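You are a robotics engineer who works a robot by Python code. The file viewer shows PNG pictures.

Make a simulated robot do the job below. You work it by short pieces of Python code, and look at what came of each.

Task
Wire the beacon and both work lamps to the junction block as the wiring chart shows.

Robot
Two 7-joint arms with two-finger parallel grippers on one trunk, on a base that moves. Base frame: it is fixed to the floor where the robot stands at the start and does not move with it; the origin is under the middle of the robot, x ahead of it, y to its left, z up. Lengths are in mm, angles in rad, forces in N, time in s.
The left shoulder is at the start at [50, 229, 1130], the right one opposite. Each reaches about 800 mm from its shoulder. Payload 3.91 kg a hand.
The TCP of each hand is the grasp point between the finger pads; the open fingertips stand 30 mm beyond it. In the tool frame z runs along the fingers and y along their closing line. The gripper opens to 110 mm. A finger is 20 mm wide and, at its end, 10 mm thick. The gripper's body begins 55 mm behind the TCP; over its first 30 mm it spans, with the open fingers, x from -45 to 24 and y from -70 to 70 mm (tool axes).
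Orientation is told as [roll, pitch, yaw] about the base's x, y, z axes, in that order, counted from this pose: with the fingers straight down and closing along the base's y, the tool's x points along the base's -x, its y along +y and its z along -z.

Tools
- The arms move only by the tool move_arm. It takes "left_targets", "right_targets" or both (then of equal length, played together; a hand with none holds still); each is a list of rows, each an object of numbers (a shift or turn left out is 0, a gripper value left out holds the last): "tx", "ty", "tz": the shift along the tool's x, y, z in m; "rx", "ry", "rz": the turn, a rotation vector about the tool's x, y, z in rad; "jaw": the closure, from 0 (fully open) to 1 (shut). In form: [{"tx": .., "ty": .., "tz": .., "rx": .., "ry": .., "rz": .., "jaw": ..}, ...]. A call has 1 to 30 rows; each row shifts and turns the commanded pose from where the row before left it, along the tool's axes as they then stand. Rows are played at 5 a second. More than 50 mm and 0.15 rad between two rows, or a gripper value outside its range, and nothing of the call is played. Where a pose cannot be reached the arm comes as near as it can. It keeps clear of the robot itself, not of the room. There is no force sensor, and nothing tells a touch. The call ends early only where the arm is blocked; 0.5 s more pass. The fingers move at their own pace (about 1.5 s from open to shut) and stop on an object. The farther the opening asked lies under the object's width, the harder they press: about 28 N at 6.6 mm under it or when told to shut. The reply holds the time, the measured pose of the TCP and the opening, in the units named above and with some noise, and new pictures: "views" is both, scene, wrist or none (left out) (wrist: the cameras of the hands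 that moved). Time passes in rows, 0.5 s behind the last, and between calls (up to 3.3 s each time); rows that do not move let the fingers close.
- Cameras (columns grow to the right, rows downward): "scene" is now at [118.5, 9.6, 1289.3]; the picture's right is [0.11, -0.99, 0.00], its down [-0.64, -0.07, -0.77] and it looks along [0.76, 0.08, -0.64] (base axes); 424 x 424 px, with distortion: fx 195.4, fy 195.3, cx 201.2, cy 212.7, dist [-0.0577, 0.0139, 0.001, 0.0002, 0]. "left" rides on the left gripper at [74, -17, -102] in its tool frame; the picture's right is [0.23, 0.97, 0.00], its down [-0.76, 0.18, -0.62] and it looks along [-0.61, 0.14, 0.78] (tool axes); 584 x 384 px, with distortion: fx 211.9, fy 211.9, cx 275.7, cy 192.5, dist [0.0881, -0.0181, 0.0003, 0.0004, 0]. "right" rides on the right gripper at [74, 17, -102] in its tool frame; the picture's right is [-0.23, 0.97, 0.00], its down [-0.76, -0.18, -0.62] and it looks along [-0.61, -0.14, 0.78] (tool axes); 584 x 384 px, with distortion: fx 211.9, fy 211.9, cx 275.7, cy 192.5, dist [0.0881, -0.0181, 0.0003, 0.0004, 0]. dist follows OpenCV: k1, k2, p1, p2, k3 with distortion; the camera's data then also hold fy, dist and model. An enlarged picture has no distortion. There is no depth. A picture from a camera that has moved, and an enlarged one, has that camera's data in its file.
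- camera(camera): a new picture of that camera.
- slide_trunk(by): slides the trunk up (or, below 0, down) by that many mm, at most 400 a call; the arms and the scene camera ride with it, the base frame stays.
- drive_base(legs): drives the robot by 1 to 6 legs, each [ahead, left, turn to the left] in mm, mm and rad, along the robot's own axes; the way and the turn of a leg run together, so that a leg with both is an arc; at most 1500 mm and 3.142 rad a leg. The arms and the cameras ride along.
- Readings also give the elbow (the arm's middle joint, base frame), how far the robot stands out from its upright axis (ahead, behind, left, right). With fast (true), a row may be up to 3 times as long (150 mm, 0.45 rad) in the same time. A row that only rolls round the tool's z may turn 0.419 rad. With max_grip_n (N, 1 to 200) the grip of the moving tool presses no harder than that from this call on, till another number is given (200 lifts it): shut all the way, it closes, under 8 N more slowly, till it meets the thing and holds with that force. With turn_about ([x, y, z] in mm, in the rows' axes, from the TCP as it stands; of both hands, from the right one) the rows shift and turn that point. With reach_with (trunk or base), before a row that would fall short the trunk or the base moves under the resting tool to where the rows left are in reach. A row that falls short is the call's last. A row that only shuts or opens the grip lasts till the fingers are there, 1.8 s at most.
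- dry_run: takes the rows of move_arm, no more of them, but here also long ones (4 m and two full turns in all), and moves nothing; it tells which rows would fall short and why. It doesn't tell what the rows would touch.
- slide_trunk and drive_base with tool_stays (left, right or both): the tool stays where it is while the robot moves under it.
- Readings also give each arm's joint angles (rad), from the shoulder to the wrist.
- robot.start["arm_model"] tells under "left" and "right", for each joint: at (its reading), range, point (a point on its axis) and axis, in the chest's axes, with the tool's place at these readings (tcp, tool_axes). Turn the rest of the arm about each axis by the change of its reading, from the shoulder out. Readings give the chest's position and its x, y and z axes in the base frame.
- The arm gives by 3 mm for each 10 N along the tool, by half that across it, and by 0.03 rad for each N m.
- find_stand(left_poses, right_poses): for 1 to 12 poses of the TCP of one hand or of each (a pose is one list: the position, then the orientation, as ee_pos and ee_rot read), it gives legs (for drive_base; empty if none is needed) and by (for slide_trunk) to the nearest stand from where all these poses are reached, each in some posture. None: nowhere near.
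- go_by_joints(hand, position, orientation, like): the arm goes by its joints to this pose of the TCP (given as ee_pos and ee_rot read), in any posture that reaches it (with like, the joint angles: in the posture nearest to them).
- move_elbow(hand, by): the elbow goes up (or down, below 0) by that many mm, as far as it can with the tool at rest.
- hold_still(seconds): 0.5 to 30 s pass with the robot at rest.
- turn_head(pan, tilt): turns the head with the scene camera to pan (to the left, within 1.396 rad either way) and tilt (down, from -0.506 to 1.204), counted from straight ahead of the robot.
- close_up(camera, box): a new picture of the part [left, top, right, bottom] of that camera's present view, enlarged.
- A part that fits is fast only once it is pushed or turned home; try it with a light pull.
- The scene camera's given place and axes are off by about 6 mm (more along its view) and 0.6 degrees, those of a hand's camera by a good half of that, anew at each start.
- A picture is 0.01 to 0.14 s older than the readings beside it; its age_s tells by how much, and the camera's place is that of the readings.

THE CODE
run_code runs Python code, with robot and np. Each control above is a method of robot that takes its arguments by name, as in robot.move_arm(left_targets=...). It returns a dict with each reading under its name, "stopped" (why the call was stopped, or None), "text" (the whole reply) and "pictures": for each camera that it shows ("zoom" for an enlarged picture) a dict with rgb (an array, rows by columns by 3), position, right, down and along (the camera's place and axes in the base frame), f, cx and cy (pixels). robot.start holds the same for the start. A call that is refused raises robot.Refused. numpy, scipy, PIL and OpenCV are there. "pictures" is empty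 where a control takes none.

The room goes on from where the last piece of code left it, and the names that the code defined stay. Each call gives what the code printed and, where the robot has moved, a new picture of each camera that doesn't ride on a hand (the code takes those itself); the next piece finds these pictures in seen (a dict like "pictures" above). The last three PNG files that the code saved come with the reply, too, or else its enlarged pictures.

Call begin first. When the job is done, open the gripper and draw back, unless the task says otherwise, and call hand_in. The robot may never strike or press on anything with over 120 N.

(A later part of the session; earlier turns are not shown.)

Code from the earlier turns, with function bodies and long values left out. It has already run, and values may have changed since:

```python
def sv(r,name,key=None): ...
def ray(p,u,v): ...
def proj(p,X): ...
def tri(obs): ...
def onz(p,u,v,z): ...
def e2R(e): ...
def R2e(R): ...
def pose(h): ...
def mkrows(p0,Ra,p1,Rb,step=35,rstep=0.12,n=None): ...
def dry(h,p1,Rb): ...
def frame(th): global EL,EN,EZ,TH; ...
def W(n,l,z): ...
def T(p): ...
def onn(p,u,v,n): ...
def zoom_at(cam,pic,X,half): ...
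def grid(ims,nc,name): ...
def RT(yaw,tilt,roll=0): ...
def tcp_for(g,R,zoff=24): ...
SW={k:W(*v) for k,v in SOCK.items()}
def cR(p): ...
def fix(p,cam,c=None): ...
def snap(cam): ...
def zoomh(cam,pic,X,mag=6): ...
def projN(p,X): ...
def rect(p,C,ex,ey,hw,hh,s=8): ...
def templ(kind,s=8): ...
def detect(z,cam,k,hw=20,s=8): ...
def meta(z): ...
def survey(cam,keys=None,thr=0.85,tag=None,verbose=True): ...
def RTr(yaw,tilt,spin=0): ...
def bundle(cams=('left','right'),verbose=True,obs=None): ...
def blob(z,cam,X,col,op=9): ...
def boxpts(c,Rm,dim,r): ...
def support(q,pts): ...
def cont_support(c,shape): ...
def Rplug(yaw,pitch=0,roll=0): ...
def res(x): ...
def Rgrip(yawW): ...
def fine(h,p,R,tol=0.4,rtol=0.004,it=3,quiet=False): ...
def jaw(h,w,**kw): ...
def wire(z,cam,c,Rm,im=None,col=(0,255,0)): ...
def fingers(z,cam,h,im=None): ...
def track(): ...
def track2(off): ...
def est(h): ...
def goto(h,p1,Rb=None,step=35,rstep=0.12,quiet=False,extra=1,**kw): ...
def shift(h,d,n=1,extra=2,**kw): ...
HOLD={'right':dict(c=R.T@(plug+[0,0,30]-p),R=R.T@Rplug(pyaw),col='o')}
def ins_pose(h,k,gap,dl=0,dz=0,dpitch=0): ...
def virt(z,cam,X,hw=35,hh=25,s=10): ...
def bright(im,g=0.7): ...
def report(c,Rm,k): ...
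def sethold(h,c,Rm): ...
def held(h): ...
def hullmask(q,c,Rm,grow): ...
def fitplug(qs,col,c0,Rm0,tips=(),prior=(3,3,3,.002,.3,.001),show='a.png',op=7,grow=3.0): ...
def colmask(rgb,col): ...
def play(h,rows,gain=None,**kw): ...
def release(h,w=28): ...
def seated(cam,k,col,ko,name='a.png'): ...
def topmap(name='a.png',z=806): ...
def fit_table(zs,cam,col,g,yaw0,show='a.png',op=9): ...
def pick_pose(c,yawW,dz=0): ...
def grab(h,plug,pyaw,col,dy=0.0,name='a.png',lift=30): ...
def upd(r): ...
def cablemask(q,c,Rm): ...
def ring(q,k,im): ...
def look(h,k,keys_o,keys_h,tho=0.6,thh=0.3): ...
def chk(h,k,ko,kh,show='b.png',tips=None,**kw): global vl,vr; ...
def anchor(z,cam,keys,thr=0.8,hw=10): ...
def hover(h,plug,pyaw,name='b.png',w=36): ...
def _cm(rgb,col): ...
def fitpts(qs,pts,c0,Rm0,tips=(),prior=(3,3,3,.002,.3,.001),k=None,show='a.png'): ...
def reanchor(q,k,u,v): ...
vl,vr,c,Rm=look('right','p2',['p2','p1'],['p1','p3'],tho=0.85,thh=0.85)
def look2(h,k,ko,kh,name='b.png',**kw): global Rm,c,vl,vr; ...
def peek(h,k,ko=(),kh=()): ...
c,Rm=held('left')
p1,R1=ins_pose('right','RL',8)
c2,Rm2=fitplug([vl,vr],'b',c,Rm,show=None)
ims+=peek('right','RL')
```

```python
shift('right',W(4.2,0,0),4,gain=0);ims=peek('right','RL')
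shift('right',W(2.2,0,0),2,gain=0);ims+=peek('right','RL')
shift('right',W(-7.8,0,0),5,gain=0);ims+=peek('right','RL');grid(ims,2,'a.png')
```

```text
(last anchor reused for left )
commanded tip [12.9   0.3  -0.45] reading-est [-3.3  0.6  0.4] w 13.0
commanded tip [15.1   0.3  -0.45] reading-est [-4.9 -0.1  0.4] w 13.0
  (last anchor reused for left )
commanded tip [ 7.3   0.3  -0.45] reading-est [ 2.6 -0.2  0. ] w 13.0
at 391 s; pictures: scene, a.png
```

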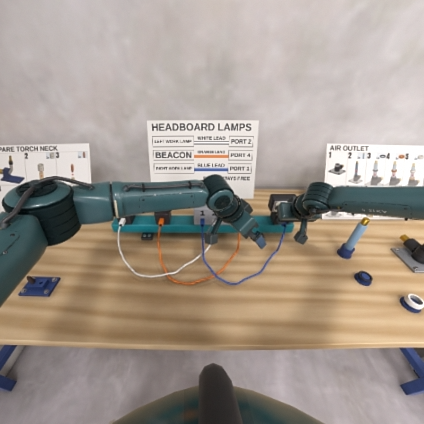

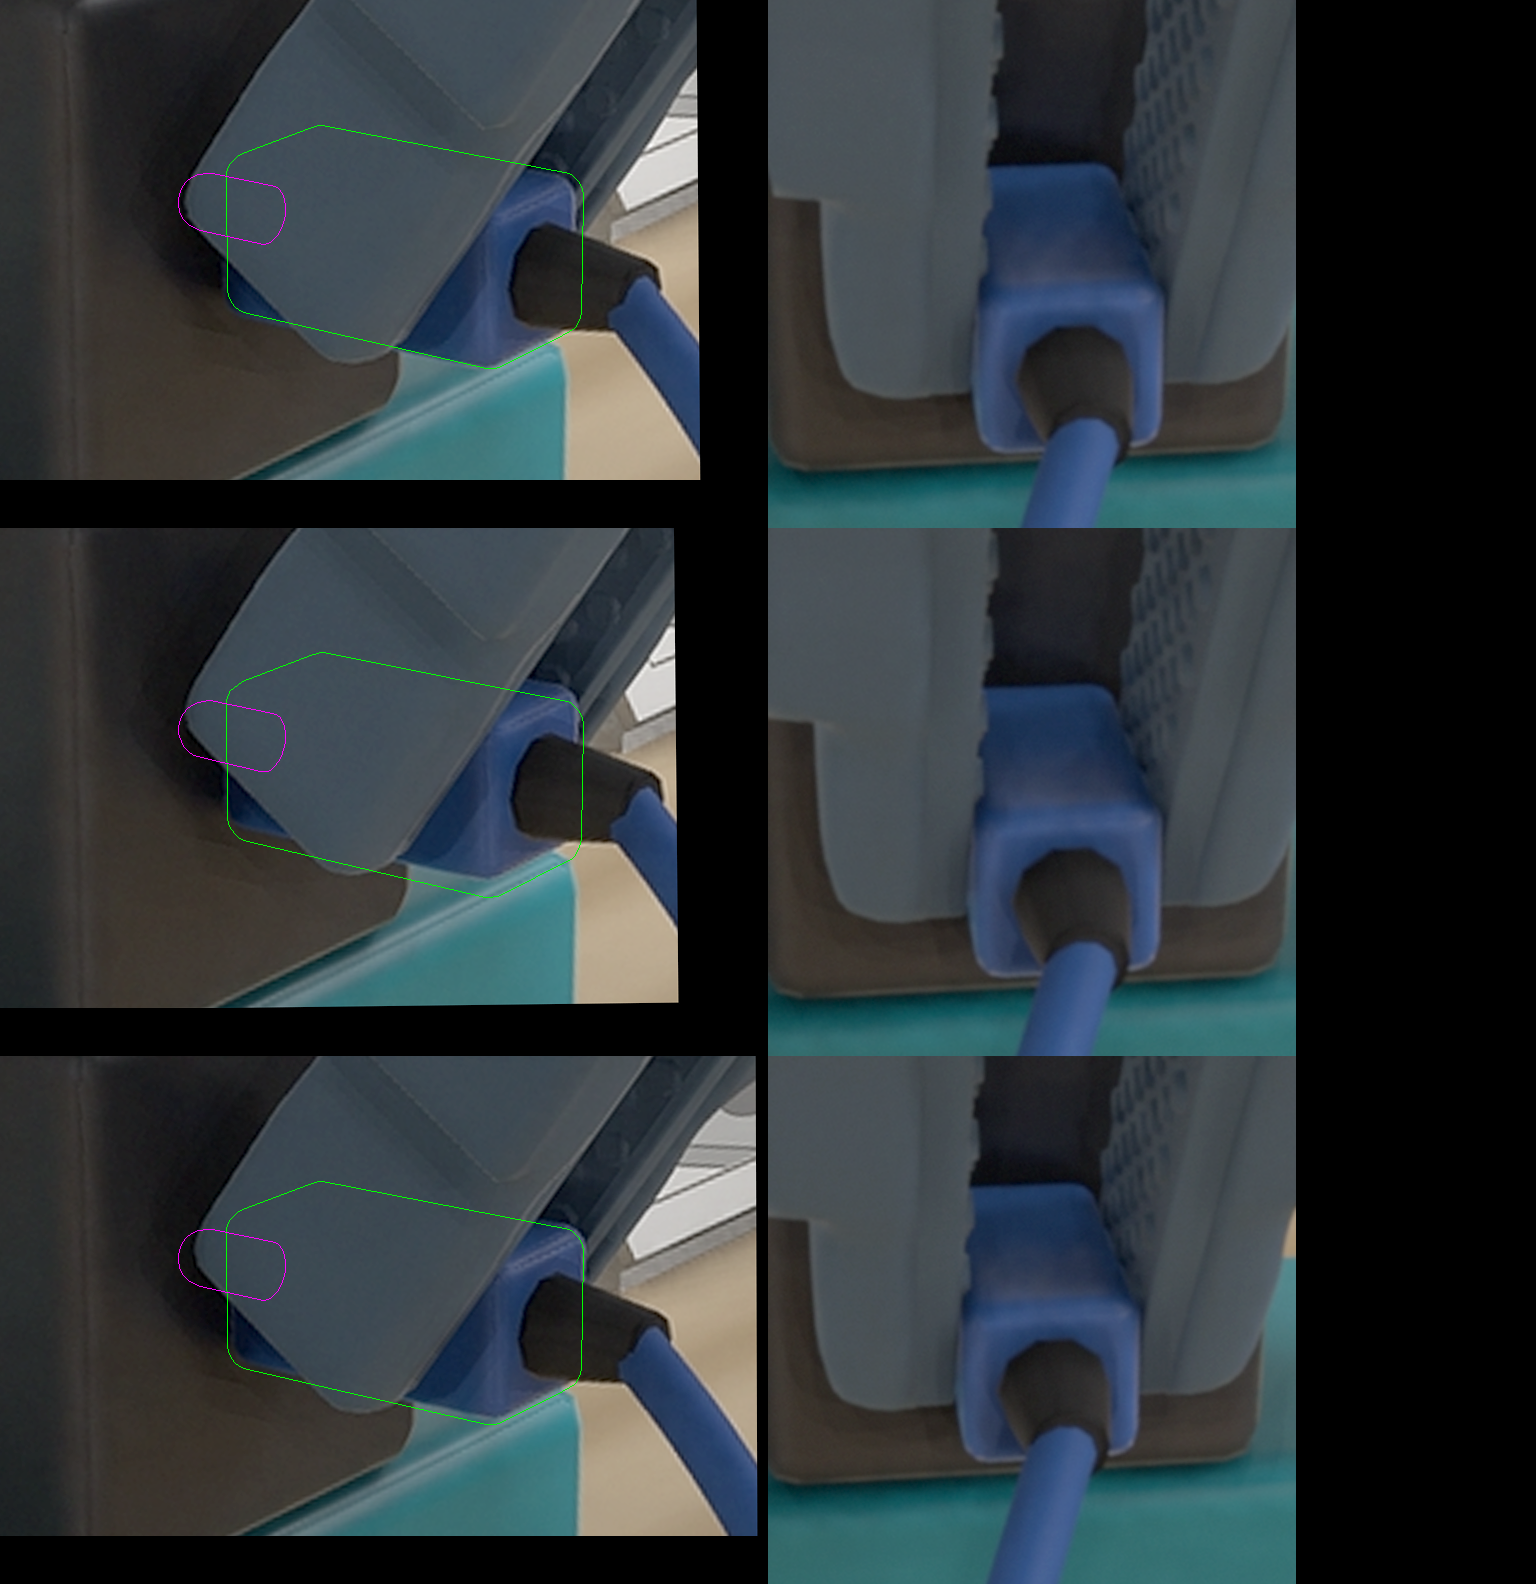

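```python
shift('right',W(2.2,0,0),1,gain=0)
release('right')
def view(cam,k):
    c=SW[k]-EN*14.0;z=zoomh(cam,snap(cam),c,6);return bright(virt(z,cam,c,28,20,9)['rgb'])
ims={'RL':view('left','RL')}
goto('right',W(600,-480,1040),RT(0,25))
goto('left',W(690,-200,990),RT(-58,35))
goto('left',W(728,-120,945),RT(-62,35),step=20,extra=3)
for k in('p4','p2'): ims[k]=view('left',k)
goto('left',W(728,-30,945),RT(-62,35),step=20,extra=3)
ims['p1']=view('left','p1')
goto('left',W(728,90,945),RT(-55,35),step=20,extra=3)
ims['B']=view('left','B')
goto('left',W(690,120,985),RT(-30,35),step=20,extra=3)
ims['LL']=view('left','LL')
grid([ims[k] for k in('LL','B','RL','p1','p2','p4')],3,'a.png')
goto('left',W(560,60,1100),RT(0,10))
goto('right',W(560,-460,1100),RT(0,10))
jaw('right',110)
upd(robot.hold_still(seconds=3))
s=snap('scene')
z=robot.close_up(camera='scene',box=[100,110,310,300])['pictures']['zoom']
z2=robot.close_up(camera='scene',box=[180,180,260,240])['pictures']['zoom']
grid([z,z2],2,'b.png')
```

```text
right width 27.9
right at [ 747.3 -458.1  969.1] err [ 0.1  0.4 -0.5] rot [-0.07 -0.01  0.16] w 27.9
right at [ 599.3 -480.5 1040.1] err [-0.7 -0.5  0.1] rot [-0.21 -0.15  0.05] w 27.9
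left at [ 690.2 -199.9  986.3] err [ 0.2  0.1 -3.7] rot [ 0.04 -0.19 -0.22] w 110.1
left at [ 726.9 -119.6  946.6] err [-1.1  0.4  1.6] rot [ 0.03 -0.2   0.29] w 110.1
left at [728.  -28.8 944.7] err [-0.   1.2 -0.3] rot [ 0.03 -0.2  -0.23] w 110.1
left at [728.9  89.5 945.1] err [ 0.9 -0.5  0.1] rot [-0.17 -0.06  0.17] w 110.1
left at [689.8 120.7 987.2] err [-0.2  0.7  2.2] rot [-0.14  0.14 -0.18] w 110.1
left at [ 559.2   58.5 1099.6] err [-0.8 -1.5 -0.4] rot [0.45 0.15 0.06] w 110.1
right at [ 559.8 -460.2 1099.5] err [-0.2 -0.2 -0.5] rot [ 0.23 -0.03 -0.1 ] w 27.9
right width 110.1
at 412 s; pictures: scene, a.png, b.png
```

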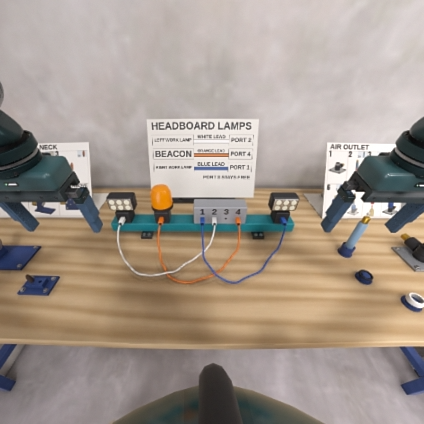

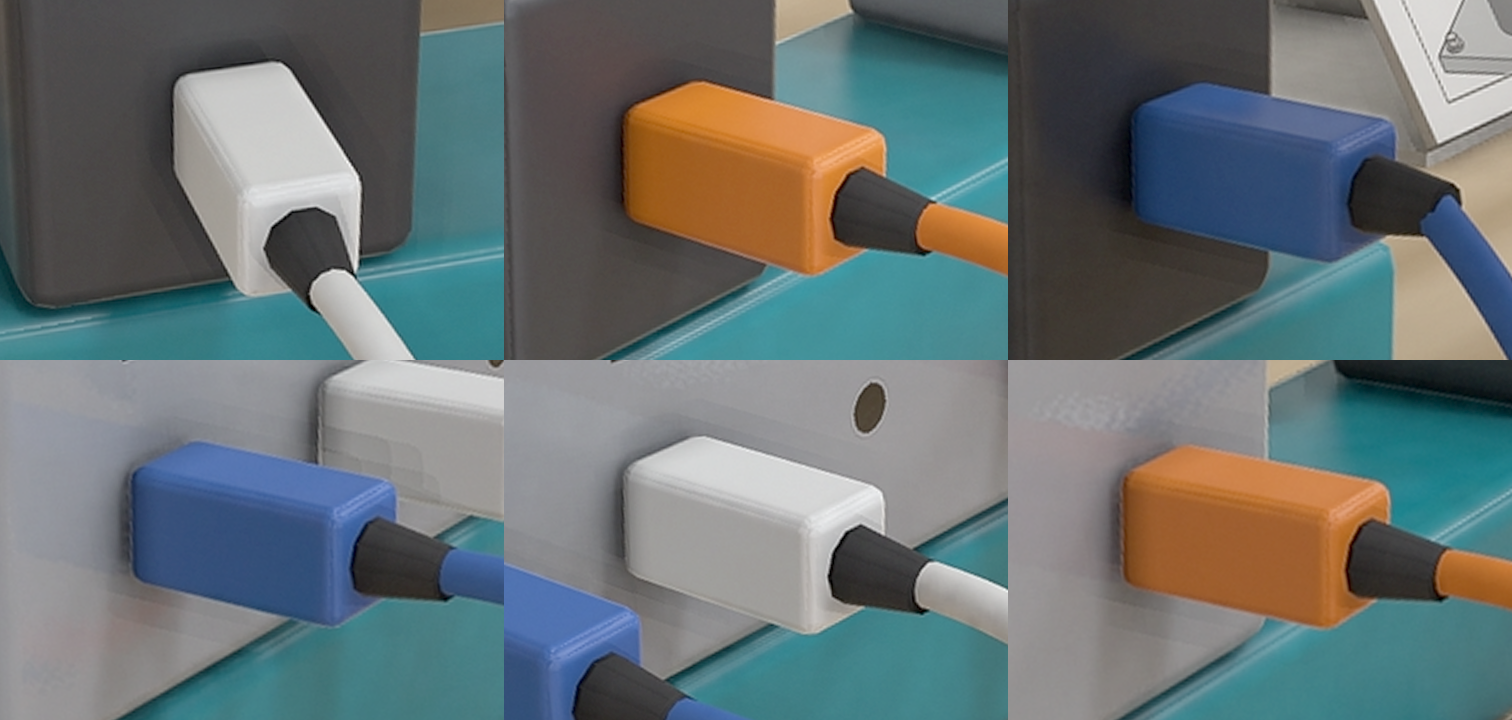

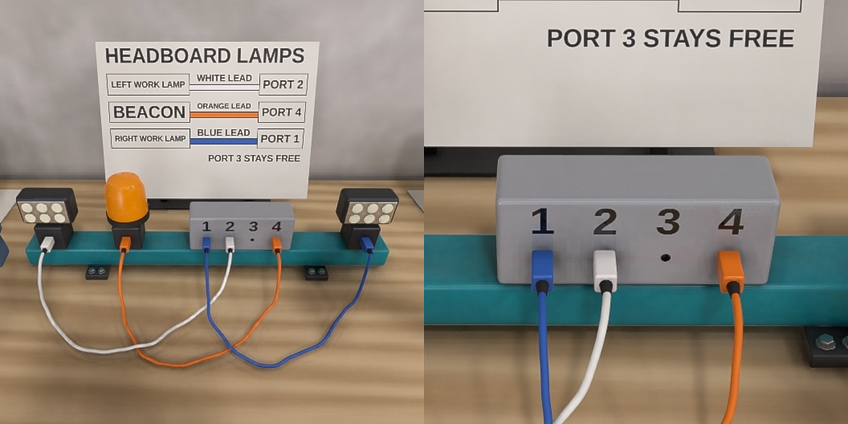

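Request:
hand_in()

```text
Handed in.
```

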